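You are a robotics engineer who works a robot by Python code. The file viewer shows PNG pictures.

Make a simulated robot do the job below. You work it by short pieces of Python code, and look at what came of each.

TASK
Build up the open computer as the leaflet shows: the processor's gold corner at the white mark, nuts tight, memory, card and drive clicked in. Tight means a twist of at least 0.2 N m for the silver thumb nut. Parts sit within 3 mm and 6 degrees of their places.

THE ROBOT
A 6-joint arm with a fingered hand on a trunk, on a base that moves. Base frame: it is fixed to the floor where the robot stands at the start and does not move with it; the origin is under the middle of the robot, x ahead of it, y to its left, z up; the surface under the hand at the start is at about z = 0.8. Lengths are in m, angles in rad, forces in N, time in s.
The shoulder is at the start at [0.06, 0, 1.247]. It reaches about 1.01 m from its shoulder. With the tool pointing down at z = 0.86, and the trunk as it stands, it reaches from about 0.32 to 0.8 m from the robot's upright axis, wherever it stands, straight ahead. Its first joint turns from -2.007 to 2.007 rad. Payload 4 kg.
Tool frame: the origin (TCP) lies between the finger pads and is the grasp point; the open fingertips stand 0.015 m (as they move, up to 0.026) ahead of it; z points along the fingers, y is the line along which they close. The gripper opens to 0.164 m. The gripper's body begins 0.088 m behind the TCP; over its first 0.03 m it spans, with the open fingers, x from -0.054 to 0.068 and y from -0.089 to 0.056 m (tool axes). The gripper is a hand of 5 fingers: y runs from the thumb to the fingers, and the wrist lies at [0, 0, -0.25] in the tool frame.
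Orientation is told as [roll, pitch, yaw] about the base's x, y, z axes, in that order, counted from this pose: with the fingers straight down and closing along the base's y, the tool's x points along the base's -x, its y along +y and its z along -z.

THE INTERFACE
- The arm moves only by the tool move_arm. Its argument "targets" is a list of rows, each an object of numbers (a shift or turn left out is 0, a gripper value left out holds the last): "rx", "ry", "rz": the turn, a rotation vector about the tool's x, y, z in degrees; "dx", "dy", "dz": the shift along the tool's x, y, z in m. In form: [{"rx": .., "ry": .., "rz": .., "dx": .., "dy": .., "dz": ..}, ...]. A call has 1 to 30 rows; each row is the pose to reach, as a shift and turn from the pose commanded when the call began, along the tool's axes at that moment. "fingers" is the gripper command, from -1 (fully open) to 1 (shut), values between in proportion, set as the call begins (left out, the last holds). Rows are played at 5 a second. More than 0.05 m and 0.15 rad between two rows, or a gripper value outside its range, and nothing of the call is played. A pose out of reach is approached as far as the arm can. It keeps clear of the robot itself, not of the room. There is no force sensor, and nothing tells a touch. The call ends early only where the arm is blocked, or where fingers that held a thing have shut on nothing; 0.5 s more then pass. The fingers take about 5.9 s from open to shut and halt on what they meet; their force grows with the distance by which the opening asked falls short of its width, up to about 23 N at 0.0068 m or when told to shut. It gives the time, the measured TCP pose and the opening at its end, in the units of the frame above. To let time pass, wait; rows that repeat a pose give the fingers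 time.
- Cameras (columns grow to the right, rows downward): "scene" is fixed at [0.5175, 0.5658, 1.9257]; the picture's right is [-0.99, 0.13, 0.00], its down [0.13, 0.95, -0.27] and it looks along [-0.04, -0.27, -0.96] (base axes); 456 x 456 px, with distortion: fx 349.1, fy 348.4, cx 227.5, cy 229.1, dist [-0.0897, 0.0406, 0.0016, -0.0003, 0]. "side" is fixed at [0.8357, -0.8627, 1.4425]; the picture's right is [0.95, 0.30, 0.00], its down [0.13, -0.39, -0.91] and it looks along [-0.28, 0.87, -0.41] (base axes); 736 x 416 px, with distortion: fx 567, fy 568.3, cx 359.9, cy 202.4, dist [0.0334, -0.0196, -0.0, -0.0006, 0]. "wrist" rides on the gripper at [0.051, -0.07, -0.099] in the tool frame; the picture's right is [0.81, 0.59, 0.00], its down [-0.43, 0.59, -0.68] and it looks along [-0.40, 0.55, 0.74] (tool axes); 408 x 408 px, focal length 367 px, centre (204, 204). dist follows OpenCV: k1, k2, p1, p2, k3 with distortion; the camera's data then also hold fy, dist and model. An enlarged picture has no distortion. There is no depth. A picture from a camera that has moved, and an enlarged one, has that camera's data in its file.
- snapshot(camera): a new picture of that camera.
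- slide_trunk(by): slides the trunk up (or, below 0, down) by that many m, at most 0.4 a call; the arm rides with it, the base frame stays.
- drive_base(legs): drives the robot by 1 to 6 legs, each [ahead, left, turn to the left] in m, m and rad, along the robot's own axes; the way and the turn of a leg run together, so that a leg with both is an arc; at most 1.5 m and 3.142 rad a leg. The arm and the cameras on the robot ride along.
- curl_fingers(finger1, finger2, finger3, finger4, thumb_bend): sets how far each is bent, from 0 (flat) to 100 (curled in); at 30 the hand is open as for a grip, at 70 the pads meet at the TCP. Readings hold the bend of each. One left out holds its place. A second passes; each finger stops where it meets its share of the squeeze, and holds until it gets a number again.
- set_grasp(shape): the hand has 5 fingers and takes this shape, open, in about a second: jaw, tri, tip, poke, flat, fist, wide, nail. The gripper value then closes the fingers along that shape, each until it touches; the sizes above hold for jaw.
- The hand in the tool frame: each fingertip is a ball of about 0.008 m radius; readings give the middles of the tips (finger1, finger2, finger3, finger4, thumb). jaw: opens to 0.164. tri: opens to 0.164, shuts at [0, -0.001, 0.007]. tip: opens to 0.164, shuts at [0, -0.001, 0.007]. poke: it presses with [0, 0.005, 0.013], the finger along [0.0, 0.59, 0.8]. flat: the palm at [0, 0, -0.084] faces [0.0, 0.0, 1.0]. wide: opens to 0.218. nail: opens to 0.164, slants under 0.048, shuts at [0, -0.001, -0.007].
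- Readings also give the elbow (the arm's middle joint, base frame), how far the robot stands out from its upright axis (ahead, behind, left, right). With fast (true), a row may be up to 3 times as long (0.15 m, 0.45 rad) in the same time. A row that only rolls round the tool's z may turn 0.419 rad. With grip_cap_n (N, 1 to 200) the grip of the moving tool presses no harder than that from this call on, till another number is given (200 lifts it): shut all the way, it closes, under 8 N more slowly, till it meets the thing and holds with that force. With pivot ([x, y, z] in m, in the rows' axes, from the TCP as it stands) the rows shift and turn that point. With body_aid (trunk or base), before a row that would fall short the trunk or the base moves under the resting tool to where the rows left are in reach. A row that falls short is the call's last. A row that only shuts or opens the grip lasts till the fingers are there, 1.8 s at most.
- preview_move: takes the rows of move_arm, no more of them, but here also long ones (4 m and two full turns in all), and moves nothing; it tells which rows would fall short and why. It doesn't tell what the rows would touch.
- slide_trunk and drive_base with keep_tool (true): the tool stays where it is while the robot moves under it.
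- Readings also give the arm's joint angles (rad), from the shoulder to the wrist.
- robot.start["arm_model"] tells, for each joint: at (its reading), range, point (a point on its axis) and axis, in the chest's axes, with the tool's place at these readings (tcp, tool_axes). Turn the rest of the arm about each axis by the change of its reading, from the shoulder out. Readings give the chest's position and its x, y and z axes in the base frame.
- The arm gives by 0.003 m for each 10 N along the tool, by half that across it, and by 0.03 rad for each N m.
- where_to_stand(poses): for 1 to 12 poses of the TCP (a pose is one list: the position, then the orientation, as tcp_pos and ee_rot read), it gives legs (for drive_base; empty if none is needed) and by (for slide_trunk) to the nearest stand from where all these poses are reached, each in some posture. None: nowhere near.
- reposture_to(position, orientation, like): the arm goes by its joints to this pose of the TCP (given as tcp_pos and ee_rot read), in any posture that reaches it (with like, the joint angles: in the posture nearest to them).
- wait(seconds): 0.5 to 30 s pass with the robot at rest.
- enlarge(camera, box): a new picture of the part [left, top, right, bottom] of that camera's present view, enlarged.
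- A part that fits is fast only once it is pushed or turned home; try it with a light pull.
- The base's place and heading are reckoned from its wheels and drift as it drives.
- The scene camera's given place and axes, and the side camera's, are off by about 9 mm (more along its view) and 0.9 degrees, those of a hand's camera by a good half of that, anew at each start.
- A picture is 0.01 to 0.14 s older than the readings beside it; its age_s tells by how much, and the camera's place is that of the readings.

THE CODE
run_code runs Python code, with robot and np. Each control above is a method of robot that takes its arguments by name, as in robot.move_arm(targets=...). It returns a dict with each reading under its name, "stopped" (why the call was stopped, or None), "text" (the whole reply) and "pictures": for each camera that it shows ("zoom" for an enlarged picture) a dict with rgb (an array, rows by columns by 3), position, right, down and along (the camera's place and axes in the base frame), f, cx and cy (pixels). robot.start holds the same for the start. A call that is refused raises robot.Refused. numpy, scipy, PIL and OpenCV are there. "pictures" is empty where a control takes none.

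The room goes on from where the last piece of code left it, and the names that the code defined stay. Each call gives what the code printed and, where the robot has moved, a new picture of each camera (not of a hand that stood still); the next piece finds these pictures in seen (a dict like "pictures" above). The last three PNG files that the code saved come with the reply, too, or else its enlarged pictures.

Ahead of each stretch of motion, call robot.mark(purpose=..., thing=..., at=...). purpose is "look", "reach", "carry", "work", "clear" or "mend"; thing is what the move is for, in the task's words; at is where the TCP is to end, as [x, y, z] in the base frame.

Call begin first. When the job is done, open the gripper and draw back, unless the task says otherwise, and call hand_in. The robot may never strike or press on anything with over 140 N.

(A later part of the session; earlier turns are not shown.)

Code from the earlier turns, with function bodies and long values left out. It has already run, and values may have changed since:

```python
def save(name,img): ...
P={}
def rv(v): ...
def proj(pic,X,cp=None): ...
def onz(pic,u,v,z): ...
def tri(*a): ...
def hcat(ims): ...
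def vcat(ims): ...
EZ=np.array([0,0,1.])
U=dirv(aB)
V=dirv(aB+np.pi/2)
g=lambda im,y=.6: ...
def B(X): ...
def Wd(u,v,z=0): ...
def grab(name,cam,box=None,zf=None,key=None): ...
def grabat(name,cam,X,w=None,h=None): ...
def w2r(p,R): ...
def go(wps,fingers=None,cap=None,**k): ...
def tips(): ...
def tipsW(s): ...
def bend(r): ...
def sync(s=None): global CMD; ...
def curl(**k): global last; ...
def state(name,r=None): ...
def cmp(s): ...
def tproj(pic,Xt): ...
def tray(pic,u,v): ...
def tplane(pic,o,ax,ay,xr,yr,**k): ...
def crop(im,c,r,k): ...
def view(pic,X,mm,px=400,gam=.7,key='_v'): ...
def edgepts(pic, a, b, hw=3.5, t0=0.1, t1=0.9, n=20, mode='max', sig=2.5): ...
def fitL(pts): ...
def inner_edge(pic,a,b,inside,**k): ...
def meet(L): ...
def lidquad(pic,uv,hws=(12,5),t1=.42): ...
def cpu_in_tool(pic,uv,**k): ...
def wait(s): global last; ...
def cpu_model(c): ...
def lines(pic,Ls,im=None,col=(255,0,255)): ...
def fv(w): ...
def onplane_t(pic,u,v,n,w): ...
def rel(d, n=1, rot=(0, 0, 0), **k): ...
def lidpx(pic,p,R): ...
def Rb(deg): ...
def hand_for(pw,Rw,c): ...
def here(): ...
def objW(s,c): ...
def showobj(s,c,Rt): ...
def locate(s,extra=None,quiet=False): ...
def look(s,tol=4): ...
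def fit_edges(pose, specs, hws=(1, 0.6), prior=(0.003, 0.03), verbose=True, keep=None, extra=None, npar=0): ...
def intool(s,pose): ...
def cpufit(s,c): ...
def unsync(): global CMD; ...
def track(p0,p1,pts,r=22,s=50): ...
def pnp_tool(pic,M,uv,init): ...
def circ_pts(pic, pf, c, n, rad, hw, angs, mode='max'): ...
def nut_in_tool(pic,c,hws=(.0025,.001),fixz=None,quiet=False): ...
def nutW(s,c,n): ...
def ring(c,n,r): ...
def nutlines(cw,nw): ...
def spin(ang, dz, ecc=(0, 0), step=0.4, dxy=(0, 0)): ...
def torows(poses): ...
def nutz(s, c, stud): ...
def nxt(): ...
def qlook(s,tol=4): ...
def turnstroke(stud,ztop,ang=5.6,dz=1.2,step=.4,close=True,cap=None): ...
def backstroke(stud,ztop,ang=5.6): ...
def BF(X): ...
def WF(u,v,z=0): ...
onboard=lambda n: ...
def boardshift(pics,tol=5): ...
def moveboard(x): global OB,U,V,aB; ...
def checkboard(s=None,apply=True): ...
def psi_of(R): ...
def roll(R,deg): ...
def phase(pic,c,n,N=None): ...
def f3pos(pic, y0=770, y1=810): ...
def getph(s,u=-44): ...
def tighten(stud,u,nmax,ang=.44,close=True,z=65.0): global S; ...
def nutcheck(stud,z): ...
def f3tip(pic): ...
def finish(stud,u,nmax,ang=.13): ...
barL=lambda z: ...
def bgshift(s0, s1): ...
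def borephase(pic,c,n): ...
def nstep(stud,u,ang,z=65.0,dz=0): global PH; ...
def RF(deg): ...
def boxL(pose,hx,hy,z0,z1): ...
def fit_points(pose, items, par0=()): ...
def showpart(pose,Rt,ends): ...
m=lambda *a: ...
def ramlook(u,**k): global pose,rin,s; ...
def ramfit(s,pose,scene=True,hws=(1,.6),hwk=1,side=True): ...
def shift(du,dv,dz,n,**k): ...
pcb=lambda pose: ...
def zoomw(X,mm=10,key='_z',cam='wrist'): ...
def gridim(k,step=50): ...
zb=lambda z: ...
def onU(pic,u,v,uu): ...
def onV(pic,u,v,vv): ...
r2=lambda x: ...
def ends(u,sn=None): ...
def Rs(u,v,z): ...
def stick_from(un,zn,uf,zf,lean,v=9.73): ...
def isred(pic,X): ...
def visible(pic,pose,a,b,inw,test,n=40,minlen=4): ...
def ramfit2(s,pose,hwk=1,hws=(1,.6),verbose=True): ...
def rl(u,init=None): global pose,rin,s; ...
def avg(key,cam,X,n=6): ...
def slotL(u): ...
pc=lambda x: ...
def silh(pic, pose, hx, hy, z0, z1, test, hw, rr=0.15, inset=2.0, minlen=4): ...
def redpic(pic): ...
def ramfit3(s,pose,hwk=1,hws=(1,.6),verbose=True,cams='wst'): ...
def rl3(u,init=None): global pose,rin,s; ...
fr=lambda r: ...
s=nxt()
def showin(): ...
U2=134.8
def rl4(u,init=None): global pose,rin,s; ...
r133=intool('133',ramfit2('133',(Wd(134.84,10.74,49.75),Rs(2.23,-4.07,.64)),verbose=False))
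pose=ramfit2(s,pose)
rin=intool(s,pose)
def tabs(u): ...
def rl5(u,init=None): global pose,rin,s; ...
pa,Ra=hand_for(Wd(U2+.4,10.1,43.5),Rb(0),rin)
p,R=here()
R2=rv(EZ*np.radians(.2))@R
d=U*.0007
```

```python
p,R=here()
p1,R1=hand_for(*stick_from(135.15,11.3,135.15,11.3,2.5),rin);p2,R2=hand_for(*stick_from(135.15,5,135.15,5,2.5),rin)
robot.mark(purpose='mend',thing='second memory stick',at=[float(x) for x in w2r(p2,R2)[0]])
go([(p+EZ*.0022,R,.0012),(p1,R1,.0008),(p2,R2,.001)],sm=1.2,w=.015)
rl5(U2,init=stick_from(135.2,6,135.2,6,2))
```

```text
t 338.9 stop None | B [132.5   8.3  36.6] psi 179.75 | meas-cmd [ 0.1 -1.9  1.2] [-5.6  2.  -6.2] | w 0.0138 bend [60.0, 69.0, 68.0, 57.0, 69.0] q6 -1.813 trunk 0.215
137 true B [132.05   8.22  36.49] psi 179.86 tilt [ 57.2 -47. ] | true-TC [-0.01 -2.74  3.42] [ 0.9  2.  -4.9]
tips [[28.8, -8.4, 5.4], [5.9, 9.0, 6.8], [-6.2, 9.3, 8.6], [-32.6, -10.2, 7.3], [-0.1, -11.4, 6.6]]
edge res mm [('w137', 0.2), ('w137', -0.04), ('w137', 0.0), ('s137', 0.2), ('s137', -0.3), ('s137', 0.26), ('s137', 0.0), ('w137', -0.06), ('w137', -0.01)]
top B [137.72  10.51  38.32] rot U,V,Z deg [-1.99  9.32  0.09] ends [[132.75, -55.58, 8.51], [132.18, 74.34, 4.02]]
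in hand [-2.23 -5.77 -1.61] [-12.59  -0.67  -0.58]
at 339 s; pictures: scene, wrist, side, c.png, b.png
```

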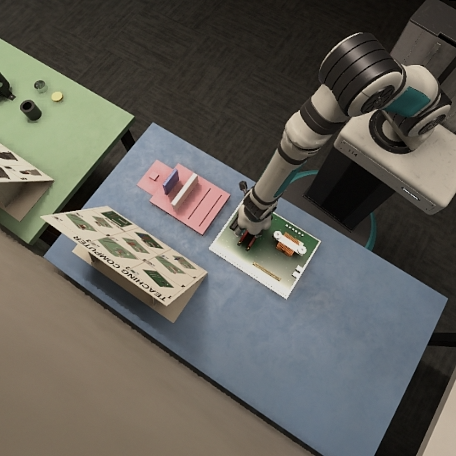

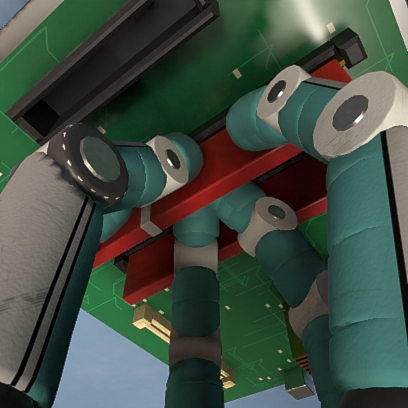

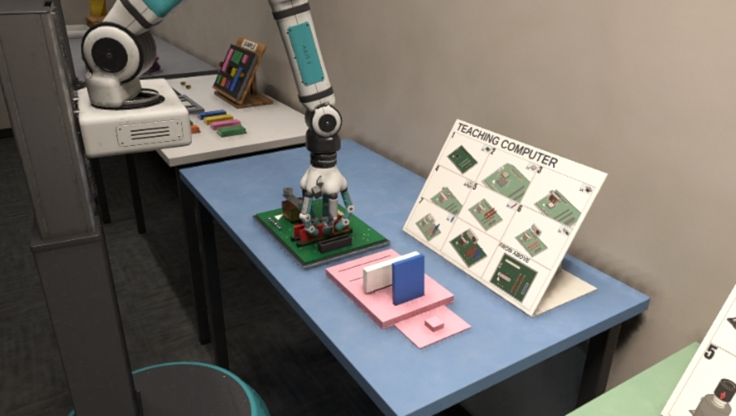

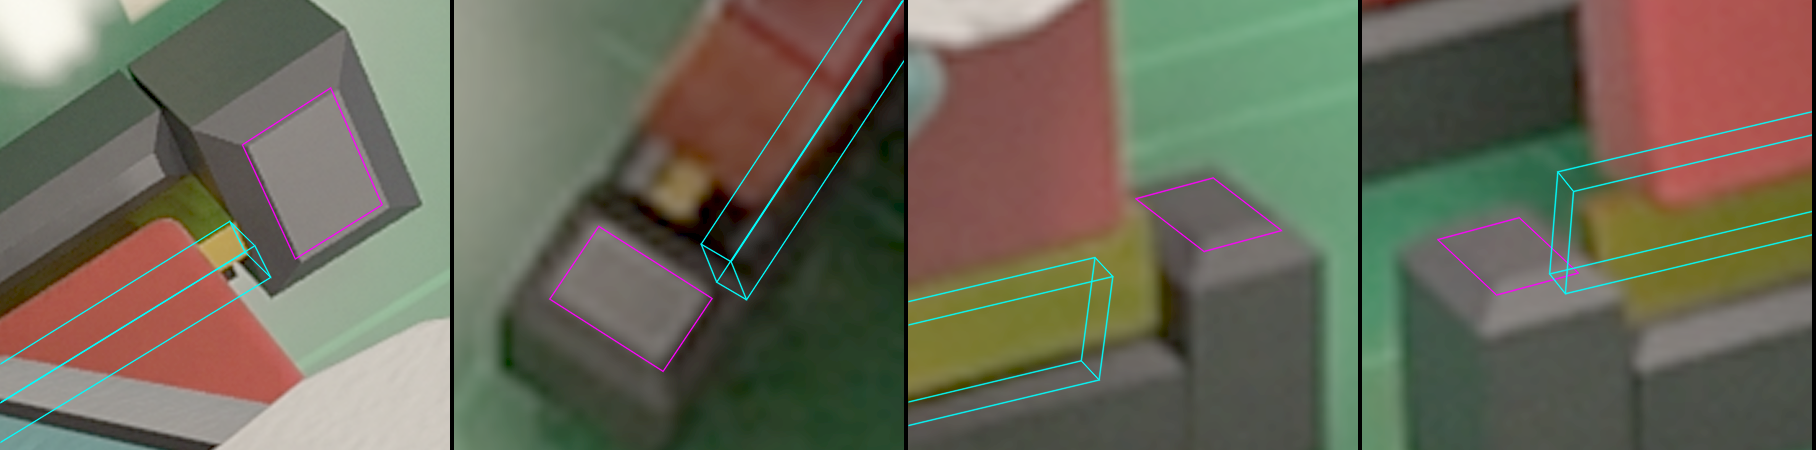

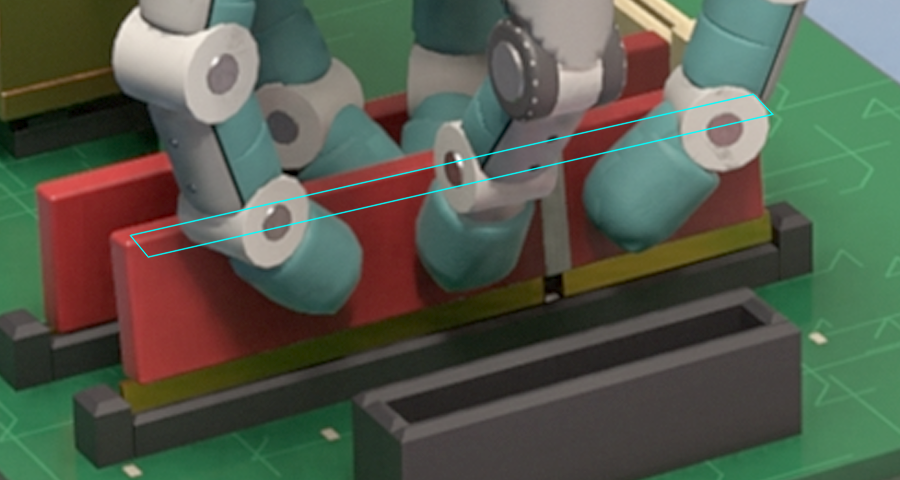

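```python
for ln in(-7,-5):
    pose=ramfit2(s,stick_from(135.6,7.6,136.4,8,ln),hwk=1.3,verbose=False);pose=ramfit2(s,pose)
rin=intool(s,pose);showin()
def tabs(u):
    L=boxL(pose,.8,65,-26.6,-32.5)
    ks=[view('w'+s,Wd(u,-55,11),10,450,gam=.5,key='_c'),view('t'+s,Wd(u,75,12),10,450,gam=.5,key='_a'),view('s'+s,Wd(u,75,12),10,450,gam=.5,key='_b'),view('s'+s,Wd(u,-55,12),10,450,gam=.5,key='_d')]
    Bk=sum([boxL((Wd(u,v_,0),Rb(0)),3,2,11.5,11.5)[:1] for v_ in(-58.9,78.9)],[])
    save('c.png',hcat([lines(k,L,im=lines(k,Bk),col=(0,255,255)) for k in ks]))
tabs(U2);save('a.png',g(P['w'+s]['rgb'],.6)[:950])
```

```text
edge res mm [('w137', 0.06), ('w137', -0.04), ('w137', 0.03), ('s137', 0.2), ('s137', -0.05), ('s137', 0.07), ('s137', 0.21), ('s137', 0.33), ('s137', 0.08), ('w137', -0.03), ('w137', -0.11)]
top B [131.91   9.67  39.96] rot U,V,Z deg [ 0.09 -8.23 -0.18] ends [[136.36, -55.28, 7.68], [136.76, 74.72, 7.91]]
edge res mm [('w137', 0.06), ('w137', -0.04), ('w137', 0.03), ('s137', 0.2), ('s137', -0.05), ('s137', 0.07), ('s137', 0.21), ('s137', 0.33), ('s137', 0.08), ('w137', -0.03), ('w137', -0.11)]
top B [131.91   9.67  39.96] rot U,V,Z deg [ 0.09 -8.22 -0.18] ends [[136.36, -55.28, 7.68], [136.75, 74.72, 7.91]]
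in hand [-1.29 -0.06 -3.54] [ 4.93 -2.78  0.16]
at 339 s; pictures: c.png, a.png
```

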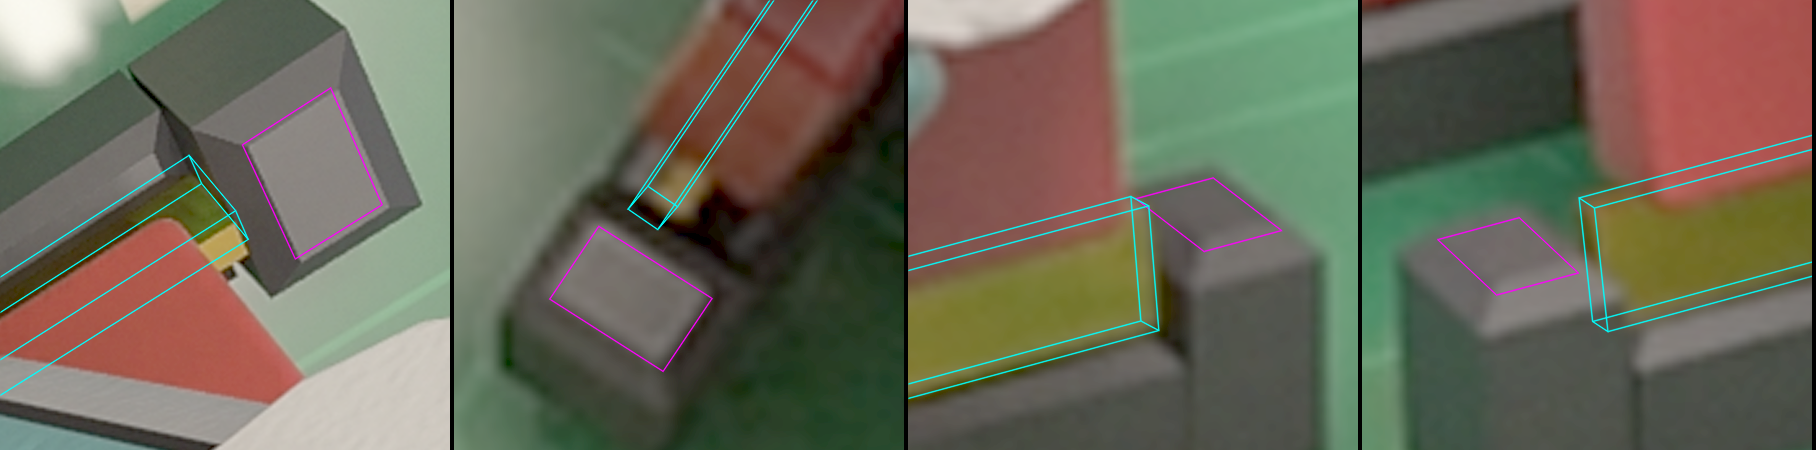

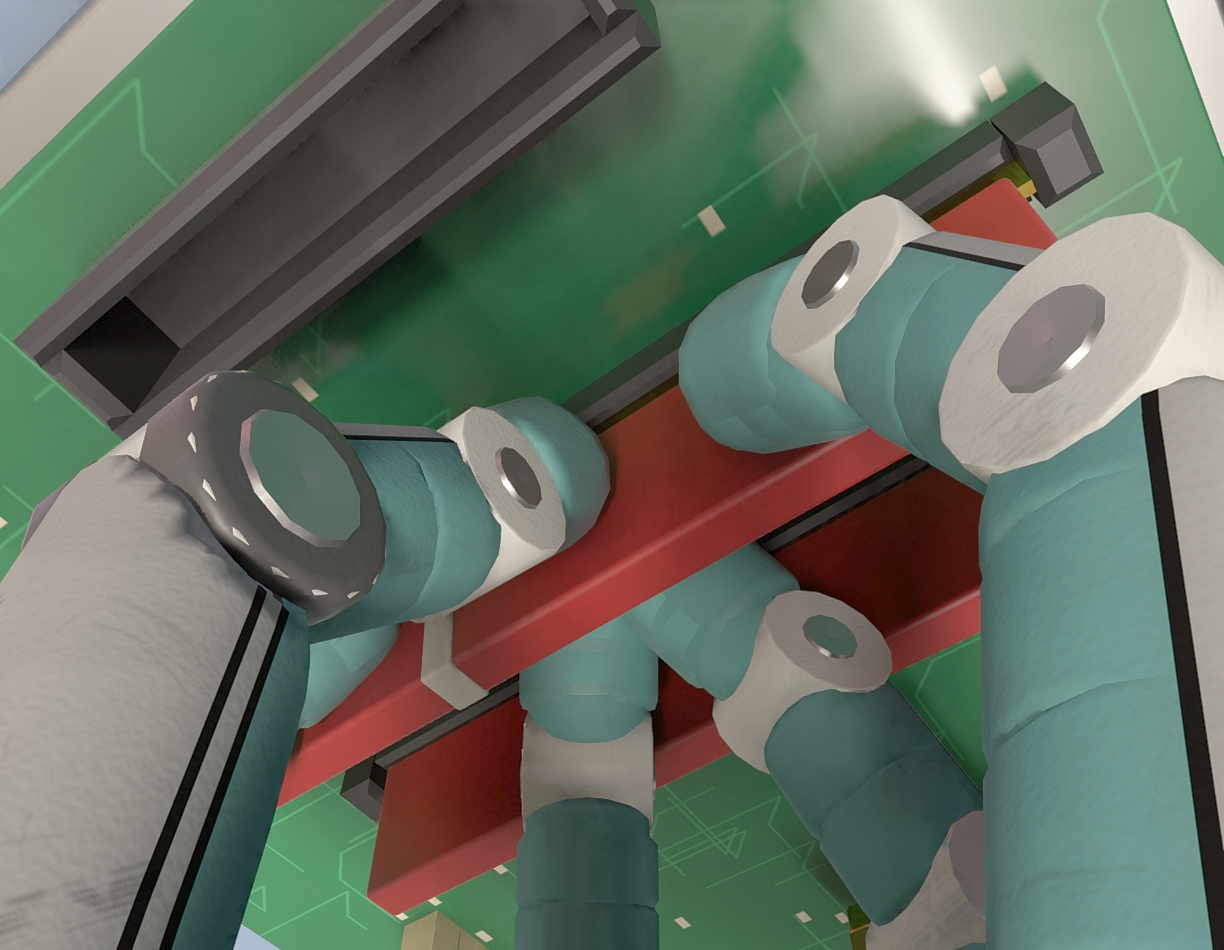

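```python
p,R=here();R2=rv(EZ*np.radians(.3))@rv(V*np.radians(5.5))@rv(U*np.radians(.6))@R
go([(p+EZ*.0025+U*.0008,R,.0012),(p+EZ*.0032+U*.0042+V*.0005,R2,.001)],sm=1.2,w=.025)
def multifit(u,leans=(-8,-5,-2,1,4,7,10),z=7.4,du=.9):
    best=None
    for ln in leans:
        try: q=ramfit2(s,stick_from(u+du,z,u+du,z,ln),hwk=1.3,hws=(1,.6),verbose=False)
        except Exception as e: continue
        # score: red just inside, not red just outside the wrist picture's top edge and the side picture's near end
        sc=0
        for v_ in np.linspace(-20,10,8): sc+=isred('w'+s,q[0]+q[1]@m(-2.6,v_,0)) and not isred('w'+s,q[0]+q[1]@m(-4.3,v_,0))
        for z_ in np.linspace(-3,-24,8): sc+=isred('s'+s,q[0]+q[1]@m(3.5,-61,z_))
        for v_ in np.linspace(-60,60,10): sc+=isred('s'+s,q[0]+q[1]@m(3.5,v_,-25.3)) and not isred('s'+s,q[0]+q[1]@m(3.5,v_,-27.3))
        e=B(q[0]+q[1]@m(0,0,-32.5));sc-=abs(e[1]-9.73)*6+abs(e[0]-u-du)
        if best is None or sc>best[0]: best=(sc,q)
    return best[1]
def rl6(u,**k):
    global s,pose,rin
    s=nxt();qlook(s);grabat(s,'side',Wd(u,10,25));grabat(s,'scene',Wd(u,10,25));tips()
    pose=ramfit2(s,multifit(u,**k));rin=intool(s,pose);showin();tabs(u)
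    save('b.png',lines(view('s'+s,Wd(u,10,22),80,900),boxL(pose,3.5,62.5,0,-26)[:1],col=(0,255,255))[200:680])
rl6(U2)
```

```text
t 340.8 stop None | B [136.4   9.2  36.9] psi -179.91 | meas-cmd [ 0.2  0.5 -2.8] [ 0.7  0.3 -0.8] | w 0.013 bend [60.0, 68.0, 67.0, 57.0, 69.0] q6 -2.175 trunk 0.215
138 true B [136.09   8.49  37.58] psi -179.75 tilt [-30.8 -37.3] | true-TC [-0.16 -2.99  1.3 ] [ 0.5 -5.7 -2.8]
tips [[27.1, -7.2, 4.6], [6.0, 10.0, 6.3], [-7.1, 9.5, 9.5], [-32.6, -8.7, 5.9], [-0.1, -11.4, 6.6]]
edge res mm [('w138', 0.05), ('w138', -0.05), ('w138', -0.0), ('s138', 0.18), ('s138', 0.1), ('s138', 0.11), ('s138', 0.33), ('s138', 0.11), ('w138', -0.02), ('w138', -0.12)]
top B [135.58   9.69  40.22] rot U,V,Z deg [ 0.12 -1.42 -0.27] ends [[136.08, -55.24, 7.59], [136.7, 74.75, 7.87]]
in hand [-1.1   0.59 -2.67] [ 3.19 -2.25  0.58]
at 341 s; pictures: scene, wrist, side, c.png, b.png
```

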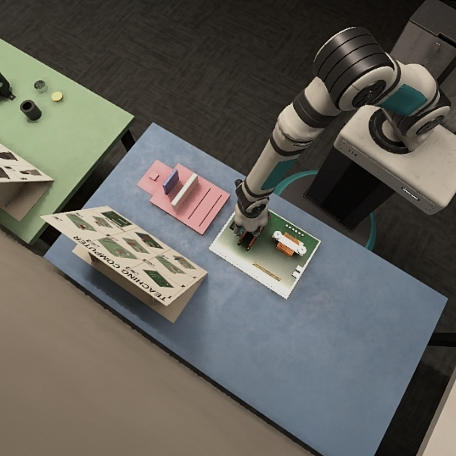

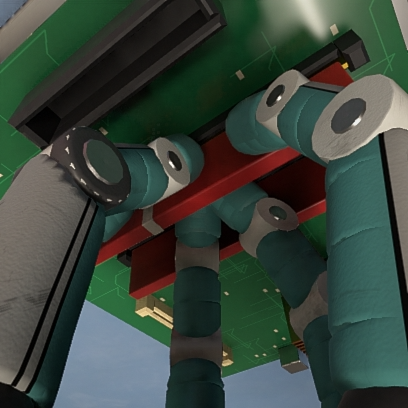

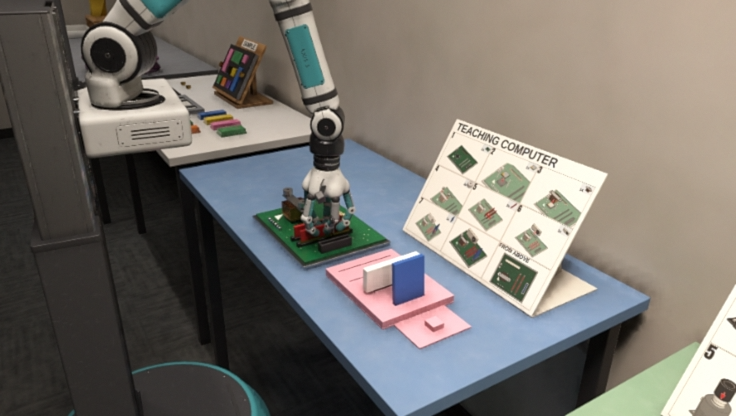

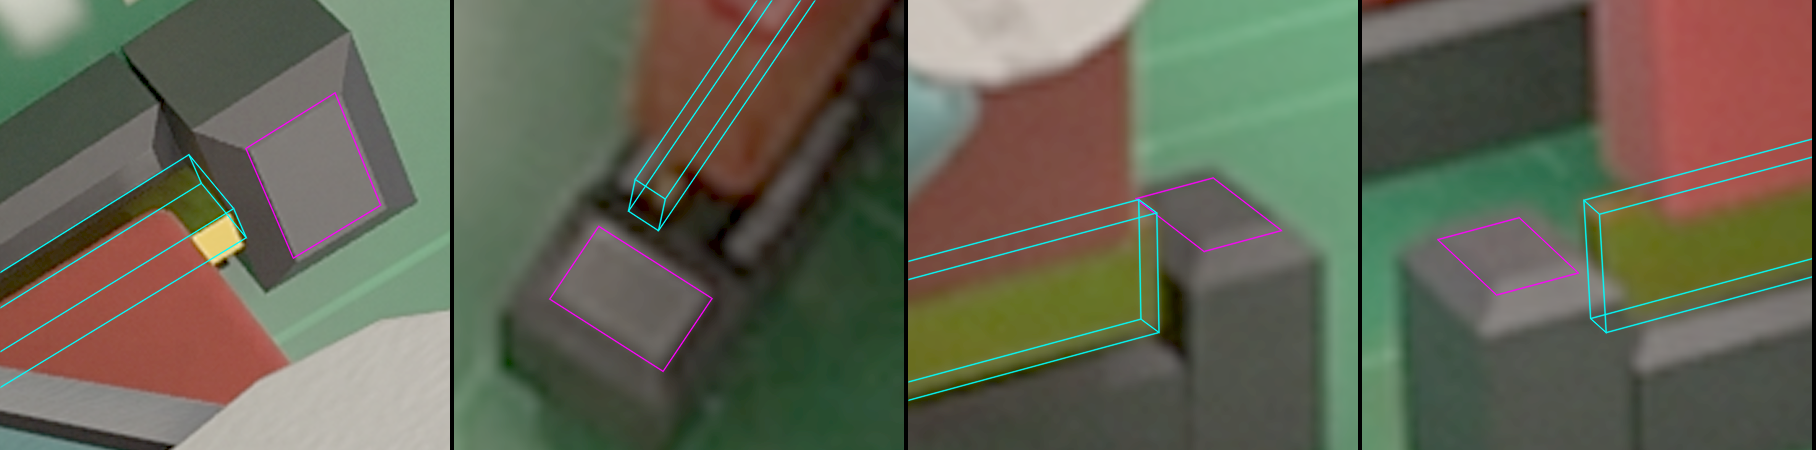

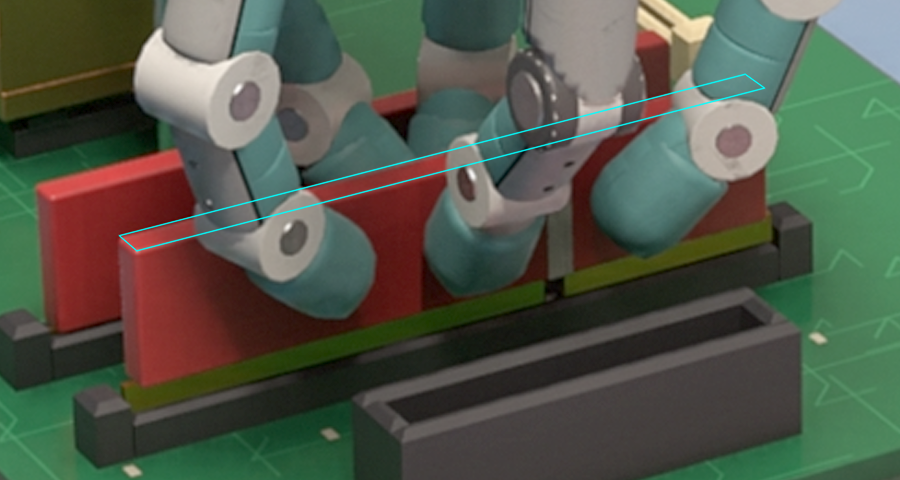

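```python
def wzoom(X,key='wz',n=3):
    c=proj('w'+s,X)/3;acc=[];x0=float(np.clip(c[0]-34,0,340));y0=float(np.clip(c[1]-34,0,340))
    for i in range(n): grab(s,'wrist',[x0,y0,x0+68,y0+68],6,key=key);acc.append(P[key]['rgb'].astype(float))
    P[key]['rgb']=np.mean(acc,0).astype(np.uint8);return key
wzoom(Wd(U2,-55,9));avg('ta','scene',Wd(U2,40,15));avg('sa','side',Wd(U2,10,25))
ks=[view('wz',Wd(U2,-54,9),6,600,gam=.45,key='_c'),view('sa',Wd(U2,-54,10),8,600,gam=.45,key='_d'),view('ta',Wd(U2,75,12),10,600,gam=.4,key='_a'),view('sa',Wd(U2,75,10),8,600,gam=.45,key='_b')]
save('a.png',vcat([hcat([gridim(k) for k in ks[:2]]),hcat([gridim(k) for k in ks[2:]])]))
```

```text
at 341 s; pictures: a.png
```

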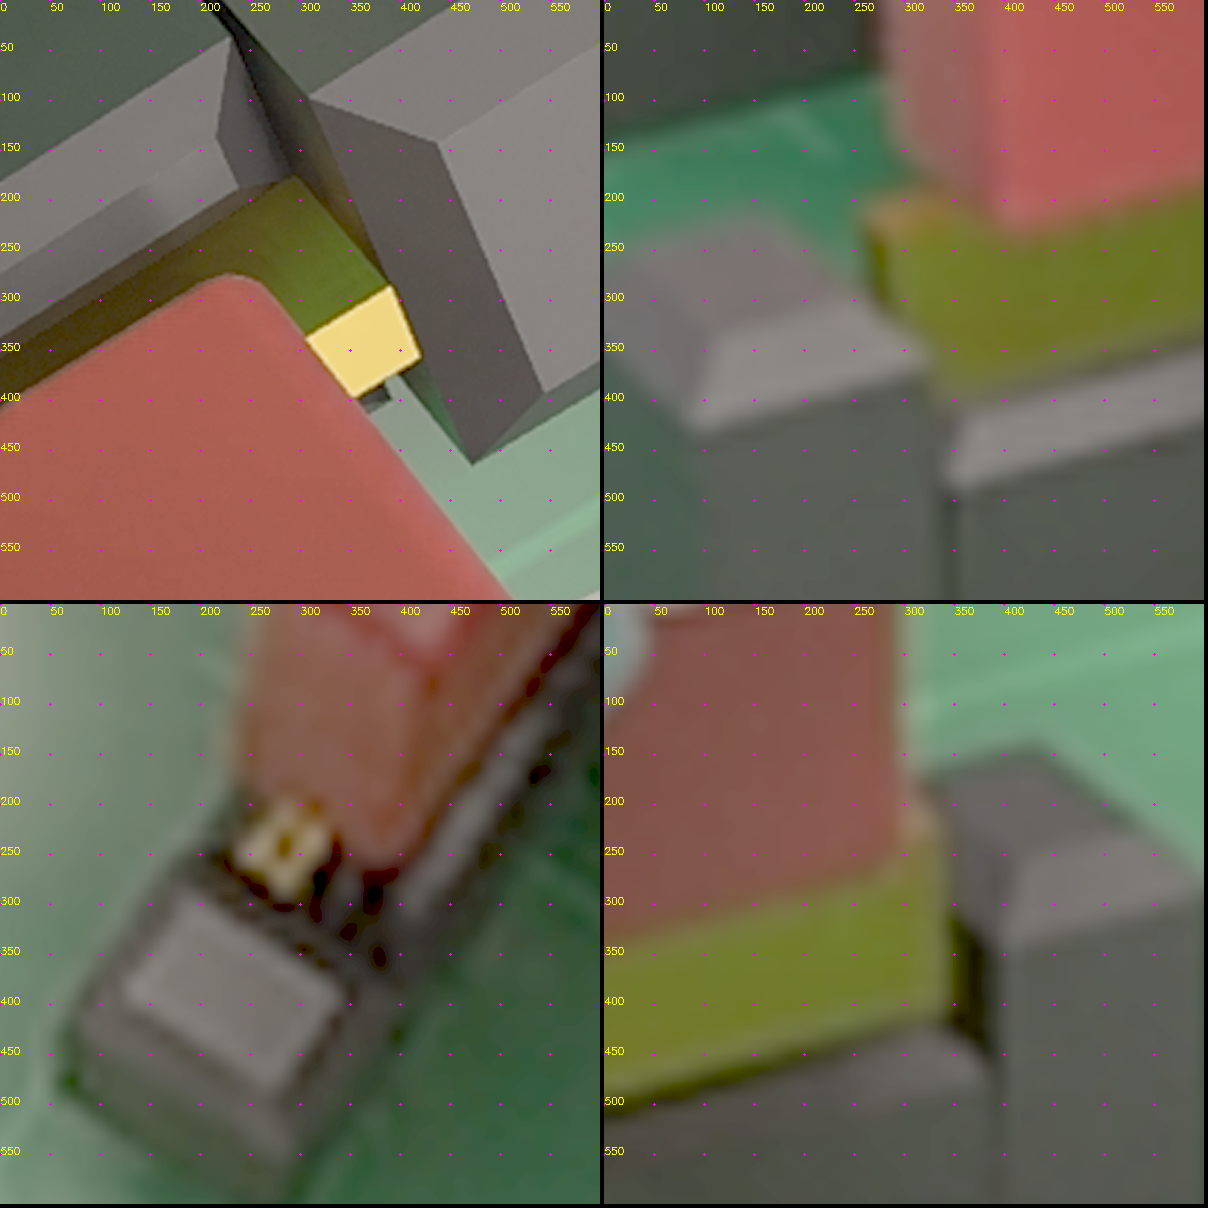

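```python
print('near top +U corner',r2(tri(('_c',391,285),('_d',292,232))[0]))
for z in (6.5,7,7.5): print(z,'near bottom',r2(onz('_c',296,175,zb(z))),'top',r2(onz('_c',391,285,zb(z+6))),r2(onz('_c',421,356,zb(z+6))))
print('wall top inner',r2(onz('_c',238,190,zb(7.5))),'outer',r2(onz('_c',216,137,zb(7.5))),'blk',r2(onz('_c',308,97,zb(10))),r2(onz('_c',471,465,zb(10))))
print('far gold',r2(onz('_a',285,243,zb(13.3))),'blk',r2(onz('_a',233,385,zb(11.5))))
print('far corner',[r2(onU('_b',345,415,u_)) for u_ in(136.4,136.9)],'blk',r2(onU('_b',395,340,139.5)))
```

```text
near top +U corner [136.49 -55.01  13.16]
6.5 near bottom [135.86 -55.16   6.5 ] top [136.03 -55.16  12.5 ] [134.32 -55.13  12.5 ]
7 near bottom [136.14 -55.1    7.  ] top [136.32 -55.1   13.  ] [134.62 -55.07  13.  ]
7.5 near bottom [136.41 -55.04   7.5 ] top [136.61 -55.03  13.5 ] [134.92 -55.01  13.5 ]
wall top inner [136.82 -53.97   7.5 ] outer [138.1  -54.01   7.5 ] blk [139.12 -55.48  10.  ] [130.05 -55.48  10.  ]
far gold [136.13  73.93  13.3 ] blk [135.13  78.57  11.5 ]
far corner [array([136.4 ,  75.45,   7.15]), array([136.9 ,  75.15,   7.44])] blk [139.5   75.18  10.83]
at 341 s; pictures: none, as the robot has not moved
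```

```python
p,R=here();R2=rv(V*np.radians(3.0))@R
go([(p+EZ*.002,R,.001),(p+EZ*.004+U*.0003,R2,.0007)],sm=1.2,w=.015)
rl5(U2,init=stick_from(135.4,9,135.9,9.3,1))
```

```text
t 342.4 stop None | B [136.5  10.7  39.4] psi -179.81 | meas-cmd [ 0.1  2.2 -2.2] [-2.3  8.5 -0.9] | w 0.0124 bend [61.0, 68.0, 67.0, 57.0, 69.0] q6 -2.307 trunk 0.215
139 true B [137.12   9.06  39.24] psi -179.74 tilt [-85.5 -36. ] | true-TC [ 0.54 -2.42 -1.04] [ 1.8 -3.2 -2.7]
tips [[26.9, -7.6, 5.2], [6.0, 10.0, 6.3], [-7.1, 9.5, 9.5], [-33.4, -9.5, 6.6], [0.7, -9.7, 7.0]]
edge res mm [('w139', 0.03), ('w139', -0.05), ('w139', -0.0), ('s139', 0.09), ('s139', 0.13), ('s139', 0.11), ('s139', 0.31), ('s139', 0.1), ('w139', -0.0), ('w139', -0.1)]
top B [136.29  10.22  41.25] rot U,V,Z deg [-0.75  0.18 -0.3 ] ends [[135.85, -55.2, 9.61], [136.52, 74.79, 7.9]]
in hand [-1.1   0.99 -1.98] [ 4.73 -1.31  0.67]
at 342 s; pictures: scene, wrist, side, c.png, b.png
```

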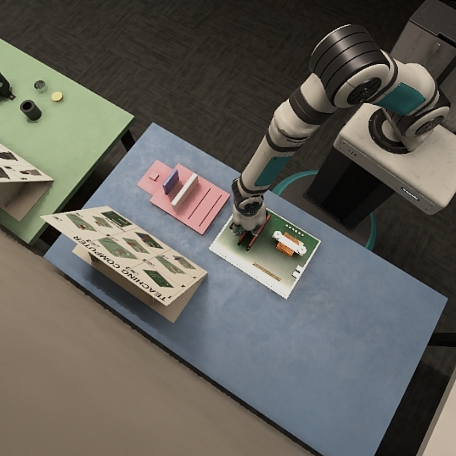

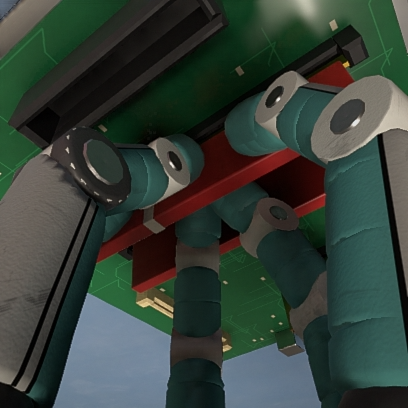

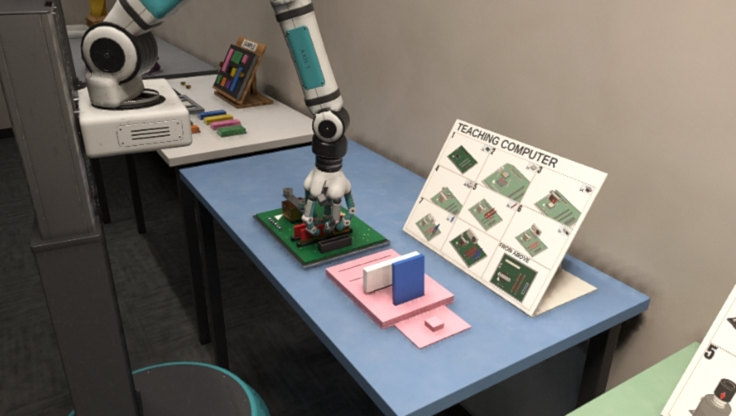

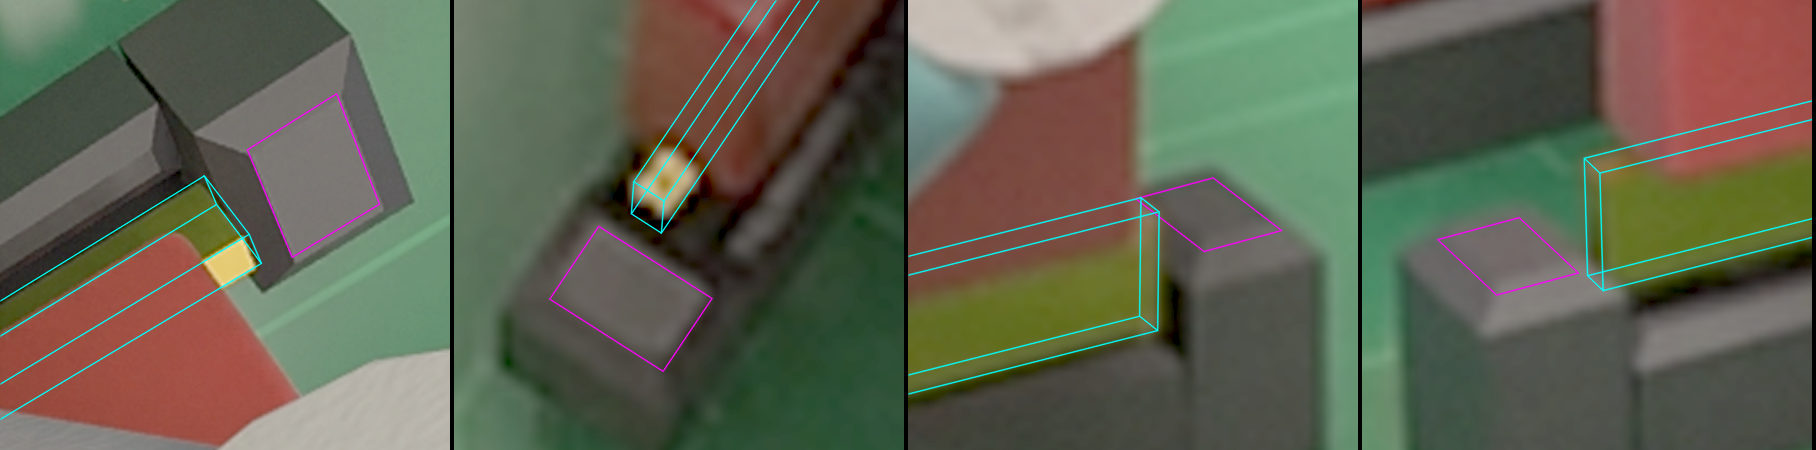

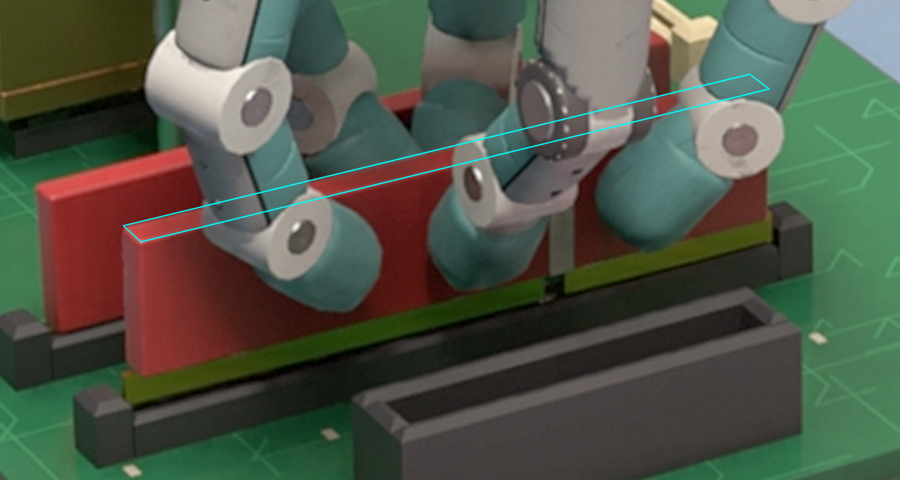

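```python
p,R=here();R2=rv(U*np.radians(1.2))@R
go([(p+EZ*.0014-U*.0006-V*.0012,R2,.0005)],sm=1.2,w=.015)
rl6(U2,z=10,du=.5)
```

```text
t 343.4 stop None | B [137.1   8.   41.4] psi -179.70 | meas-cmd [0.6 0.2 0.8] [-4.5  1.2 -0.7] | w 0.0121 bend [61.0, 68.0, 67.0, 56.0, 69.0] q6 -2.334 trunk 0.215
140 true B [136.44   8.66  41.24] psi -179.70 tilt [-88.  -21.7] | true-TC [ 0.45 -1.62 -0.45] [-4.9 -0.8 -3.2]
tips [[26.9, -7.6, 5.2], [6.0, 10.0, 6.3], [-7.1, 9.5, 9.5], [-34.2, -8.4, 7.9], [0.7, -9.7, 7.0]]
edge res mm [('w140', 0.03), ('w140', -0.06), ('w140', 0.0), ('s140', 0.0), ('s140', 0.09), ('s140', 0.07), ('s140', 0.11), ('s140', 0.27), ('s140', 0.08), ('w140', 0.0), ('w140', -0.1)]
top B [135.52  10.07  43.57] rot U,V,Z deg [-0.44 -0.08 -0.32] ends [[135.21, -55.18, 11.57], [135.93, 74.82, 10.58]]
in hand [-1.36  1.12 -2.27] [ 5.13 -0.81  0.69]
at 343 s; pictures: scene, wrist, side, c.png, b.png
```

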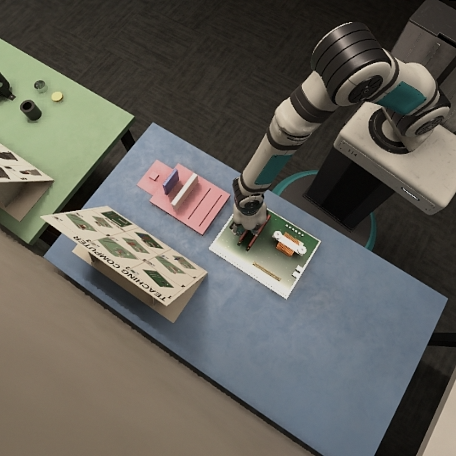

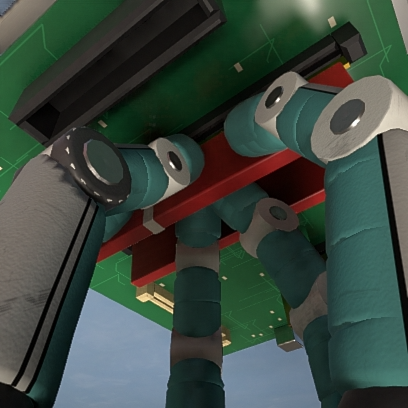

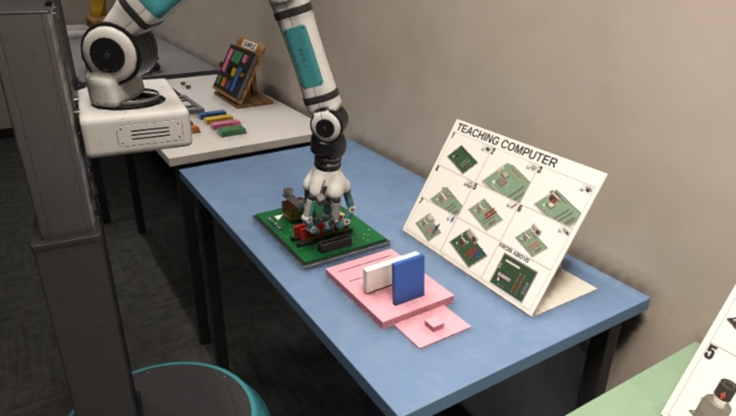

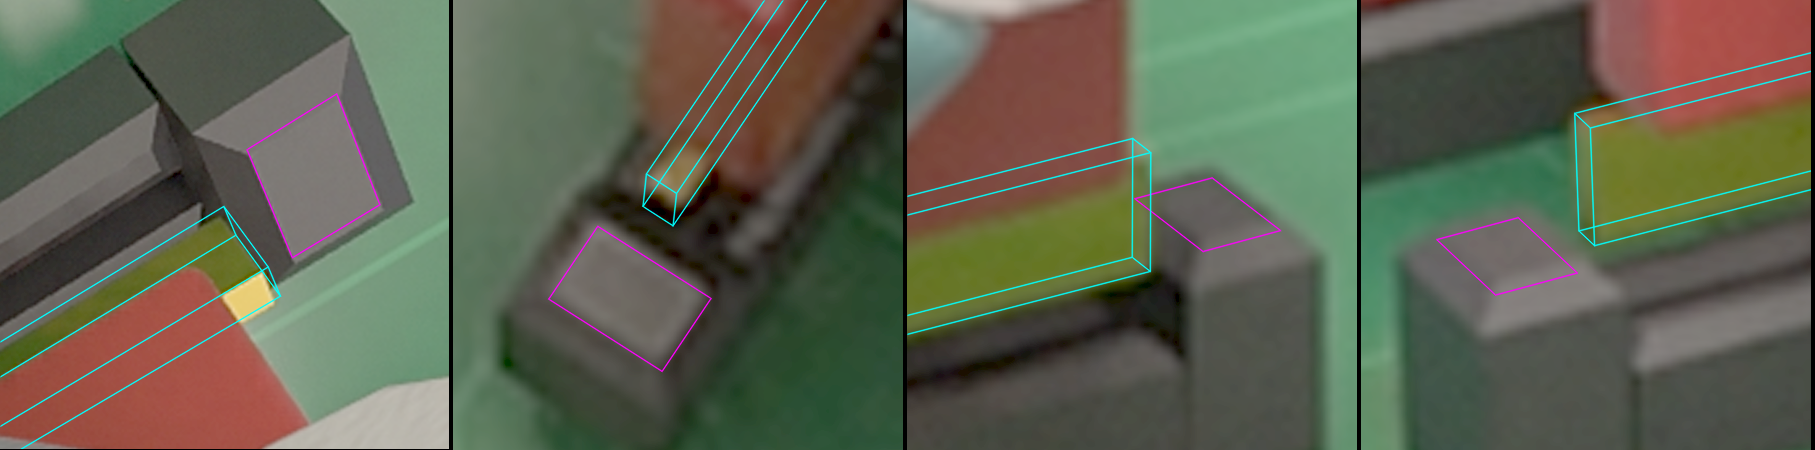

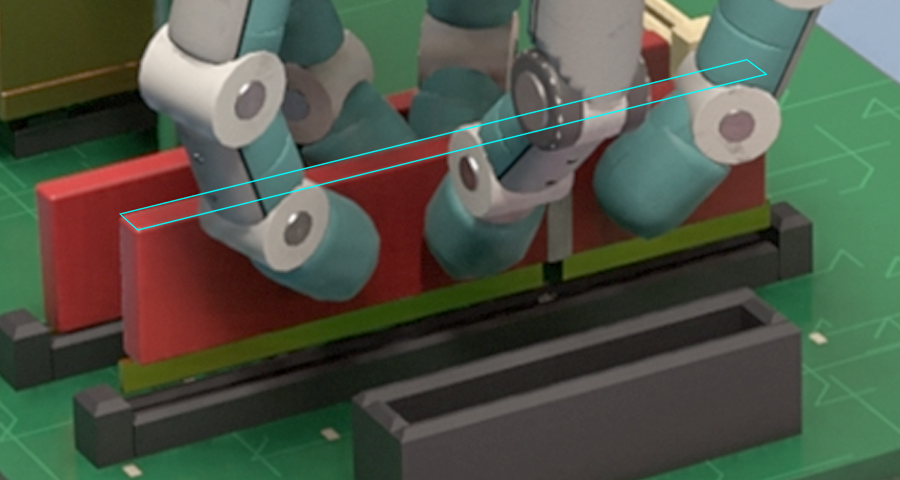

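```python
p,R=here();R2=rv(EZ*np.radians(.17))@R;d=-U*.0002
robot.mark(purpose='work',thing='second memory stick',at=[float(x) for x in w2r(p+d-EZ*.0075,R)[0]])
go([(p+d-EZ*.001,R2,.0007),(p+d-EZ*.0078,R2,.0009)],sm=1.2,w=.015)
rl6(U2,z=6.5,du=.5)
```

```text
t 345.7 stop None | B [137.1   8.4  39. ] psi -179.22 | meas-cmd [ 0.9 -0.2  5.6] [7.1 2.9 4.8] | w 0.0122 bend [61.0, 68.0, 67.0, 57.0, 69.0] q6 -2.372 trunk 0.215
141 true B [136.18   8.19  37.76] psi -179.15 tilt [-92.6 -14.5] | true-TC [ 0.4  -2.13  3.87] [3.1 4.1 2.6]
tips [[26.9, -7.6, 5.2], [6.0, 10.0, 6.3], [-7.1, 9.5, 9.5], [-33.9, -8.5, 7.1], [0.7, -9.7, 7.0]]
edge res mm [('w141', -0.02), ('w141', -0.03), ('w141', 0.0), ('s141', 0.02), ('s141', 0.13), ('s141', 0.09), ('s141', 0.13), ('s141', 0.27), ('s141', 0.15), ('w141', 0.0), ('w141', -0.11)]
top B [135.25   8.88  40.79] rot U,V,Z deg [1.73 0.46 0.23] ends [[135.24, -55.11, 6.35], [134.74, 74.83, 10.27]]
in hand [-0.66  1.2  -2.94] [ 4.88 -2.51  0.57]
at 346 s; pictures: scene, wrist, side, c.png, b.png
```

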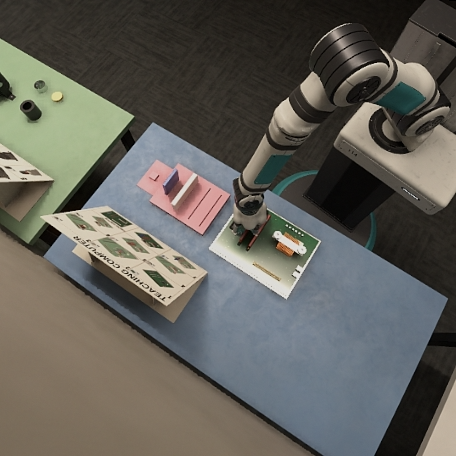

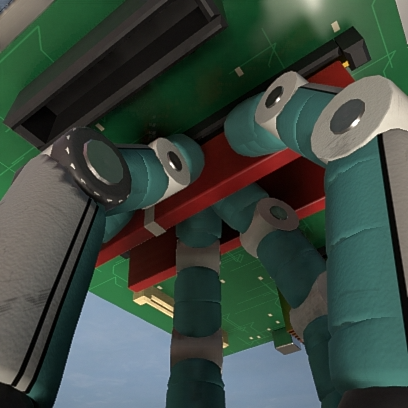

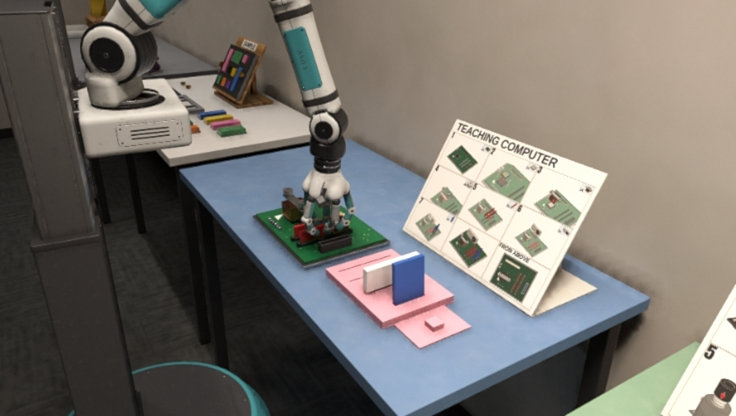

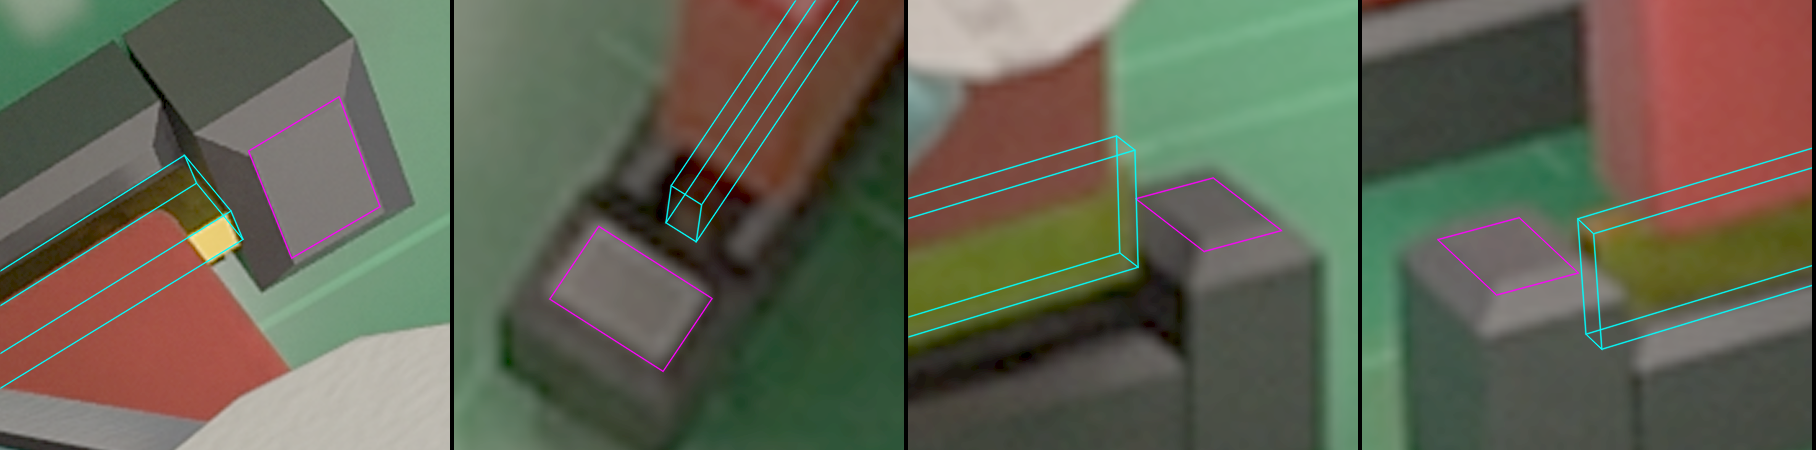

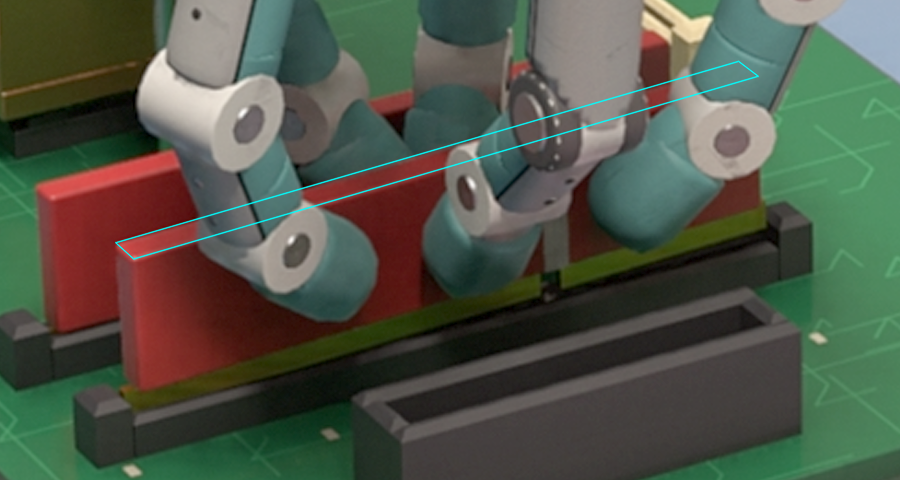

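```python
p,R=here();R2=rv(-U*np.radians(2.6))@rv(-EZ*np.radians(.75))@R;d=U*.0003+V*.0025-EZ*.0008
go([(p+d,R2,.0005)],sm=1.2,w=.009)
rl6(U2,z=6.5,du=.5)
```

```text
t 347.3 stop None | B [136.    9.8  35.9] psi 179.75 | meas-cmd [-0.5 -0.9 -1.1] [-0.5 -3.1 -1.8] | w 0.0123 bend [60.0, 68.0, 67.0, 57.0, 69.0] q6 -2.246 trunk 0.215
142 true B [136.12   9.92  36.4 ] psi 179.72 tilt [-90.8 -58.3] | true-TC [ 0.03 -2.9   3.32] [3.  2.  0.3]
tips [[28.4, -7.3, 4.7], [6.8, 8.9, 8.8], [-6.1, 9.4, 8.2], [-32.0, -8.1, 7.1], [0.7, -9.7, 7.0]]
edge res mm [('w142', 0.03), ('w142', -0.08), ('w142', -0.01), ('s142', -0.0), ('s142', 0.14), ('s142', 0.03), ('s142', 0.17), ('w142', 0.04), ('w142', -0.09)]
top B [134.99   9.01  40.36] rot U,V,Z deg [ 1.62 -0.22  0.02] ends [[135.13, -55.04, 6.03], [135.09, 74.91, 9.7]]
in hand [ 1.14  1.48 -3.78] [ 5.43 -4.97 -0.21]
at 347 s; pictures: scene, wrist, side, c.png, b.png
```

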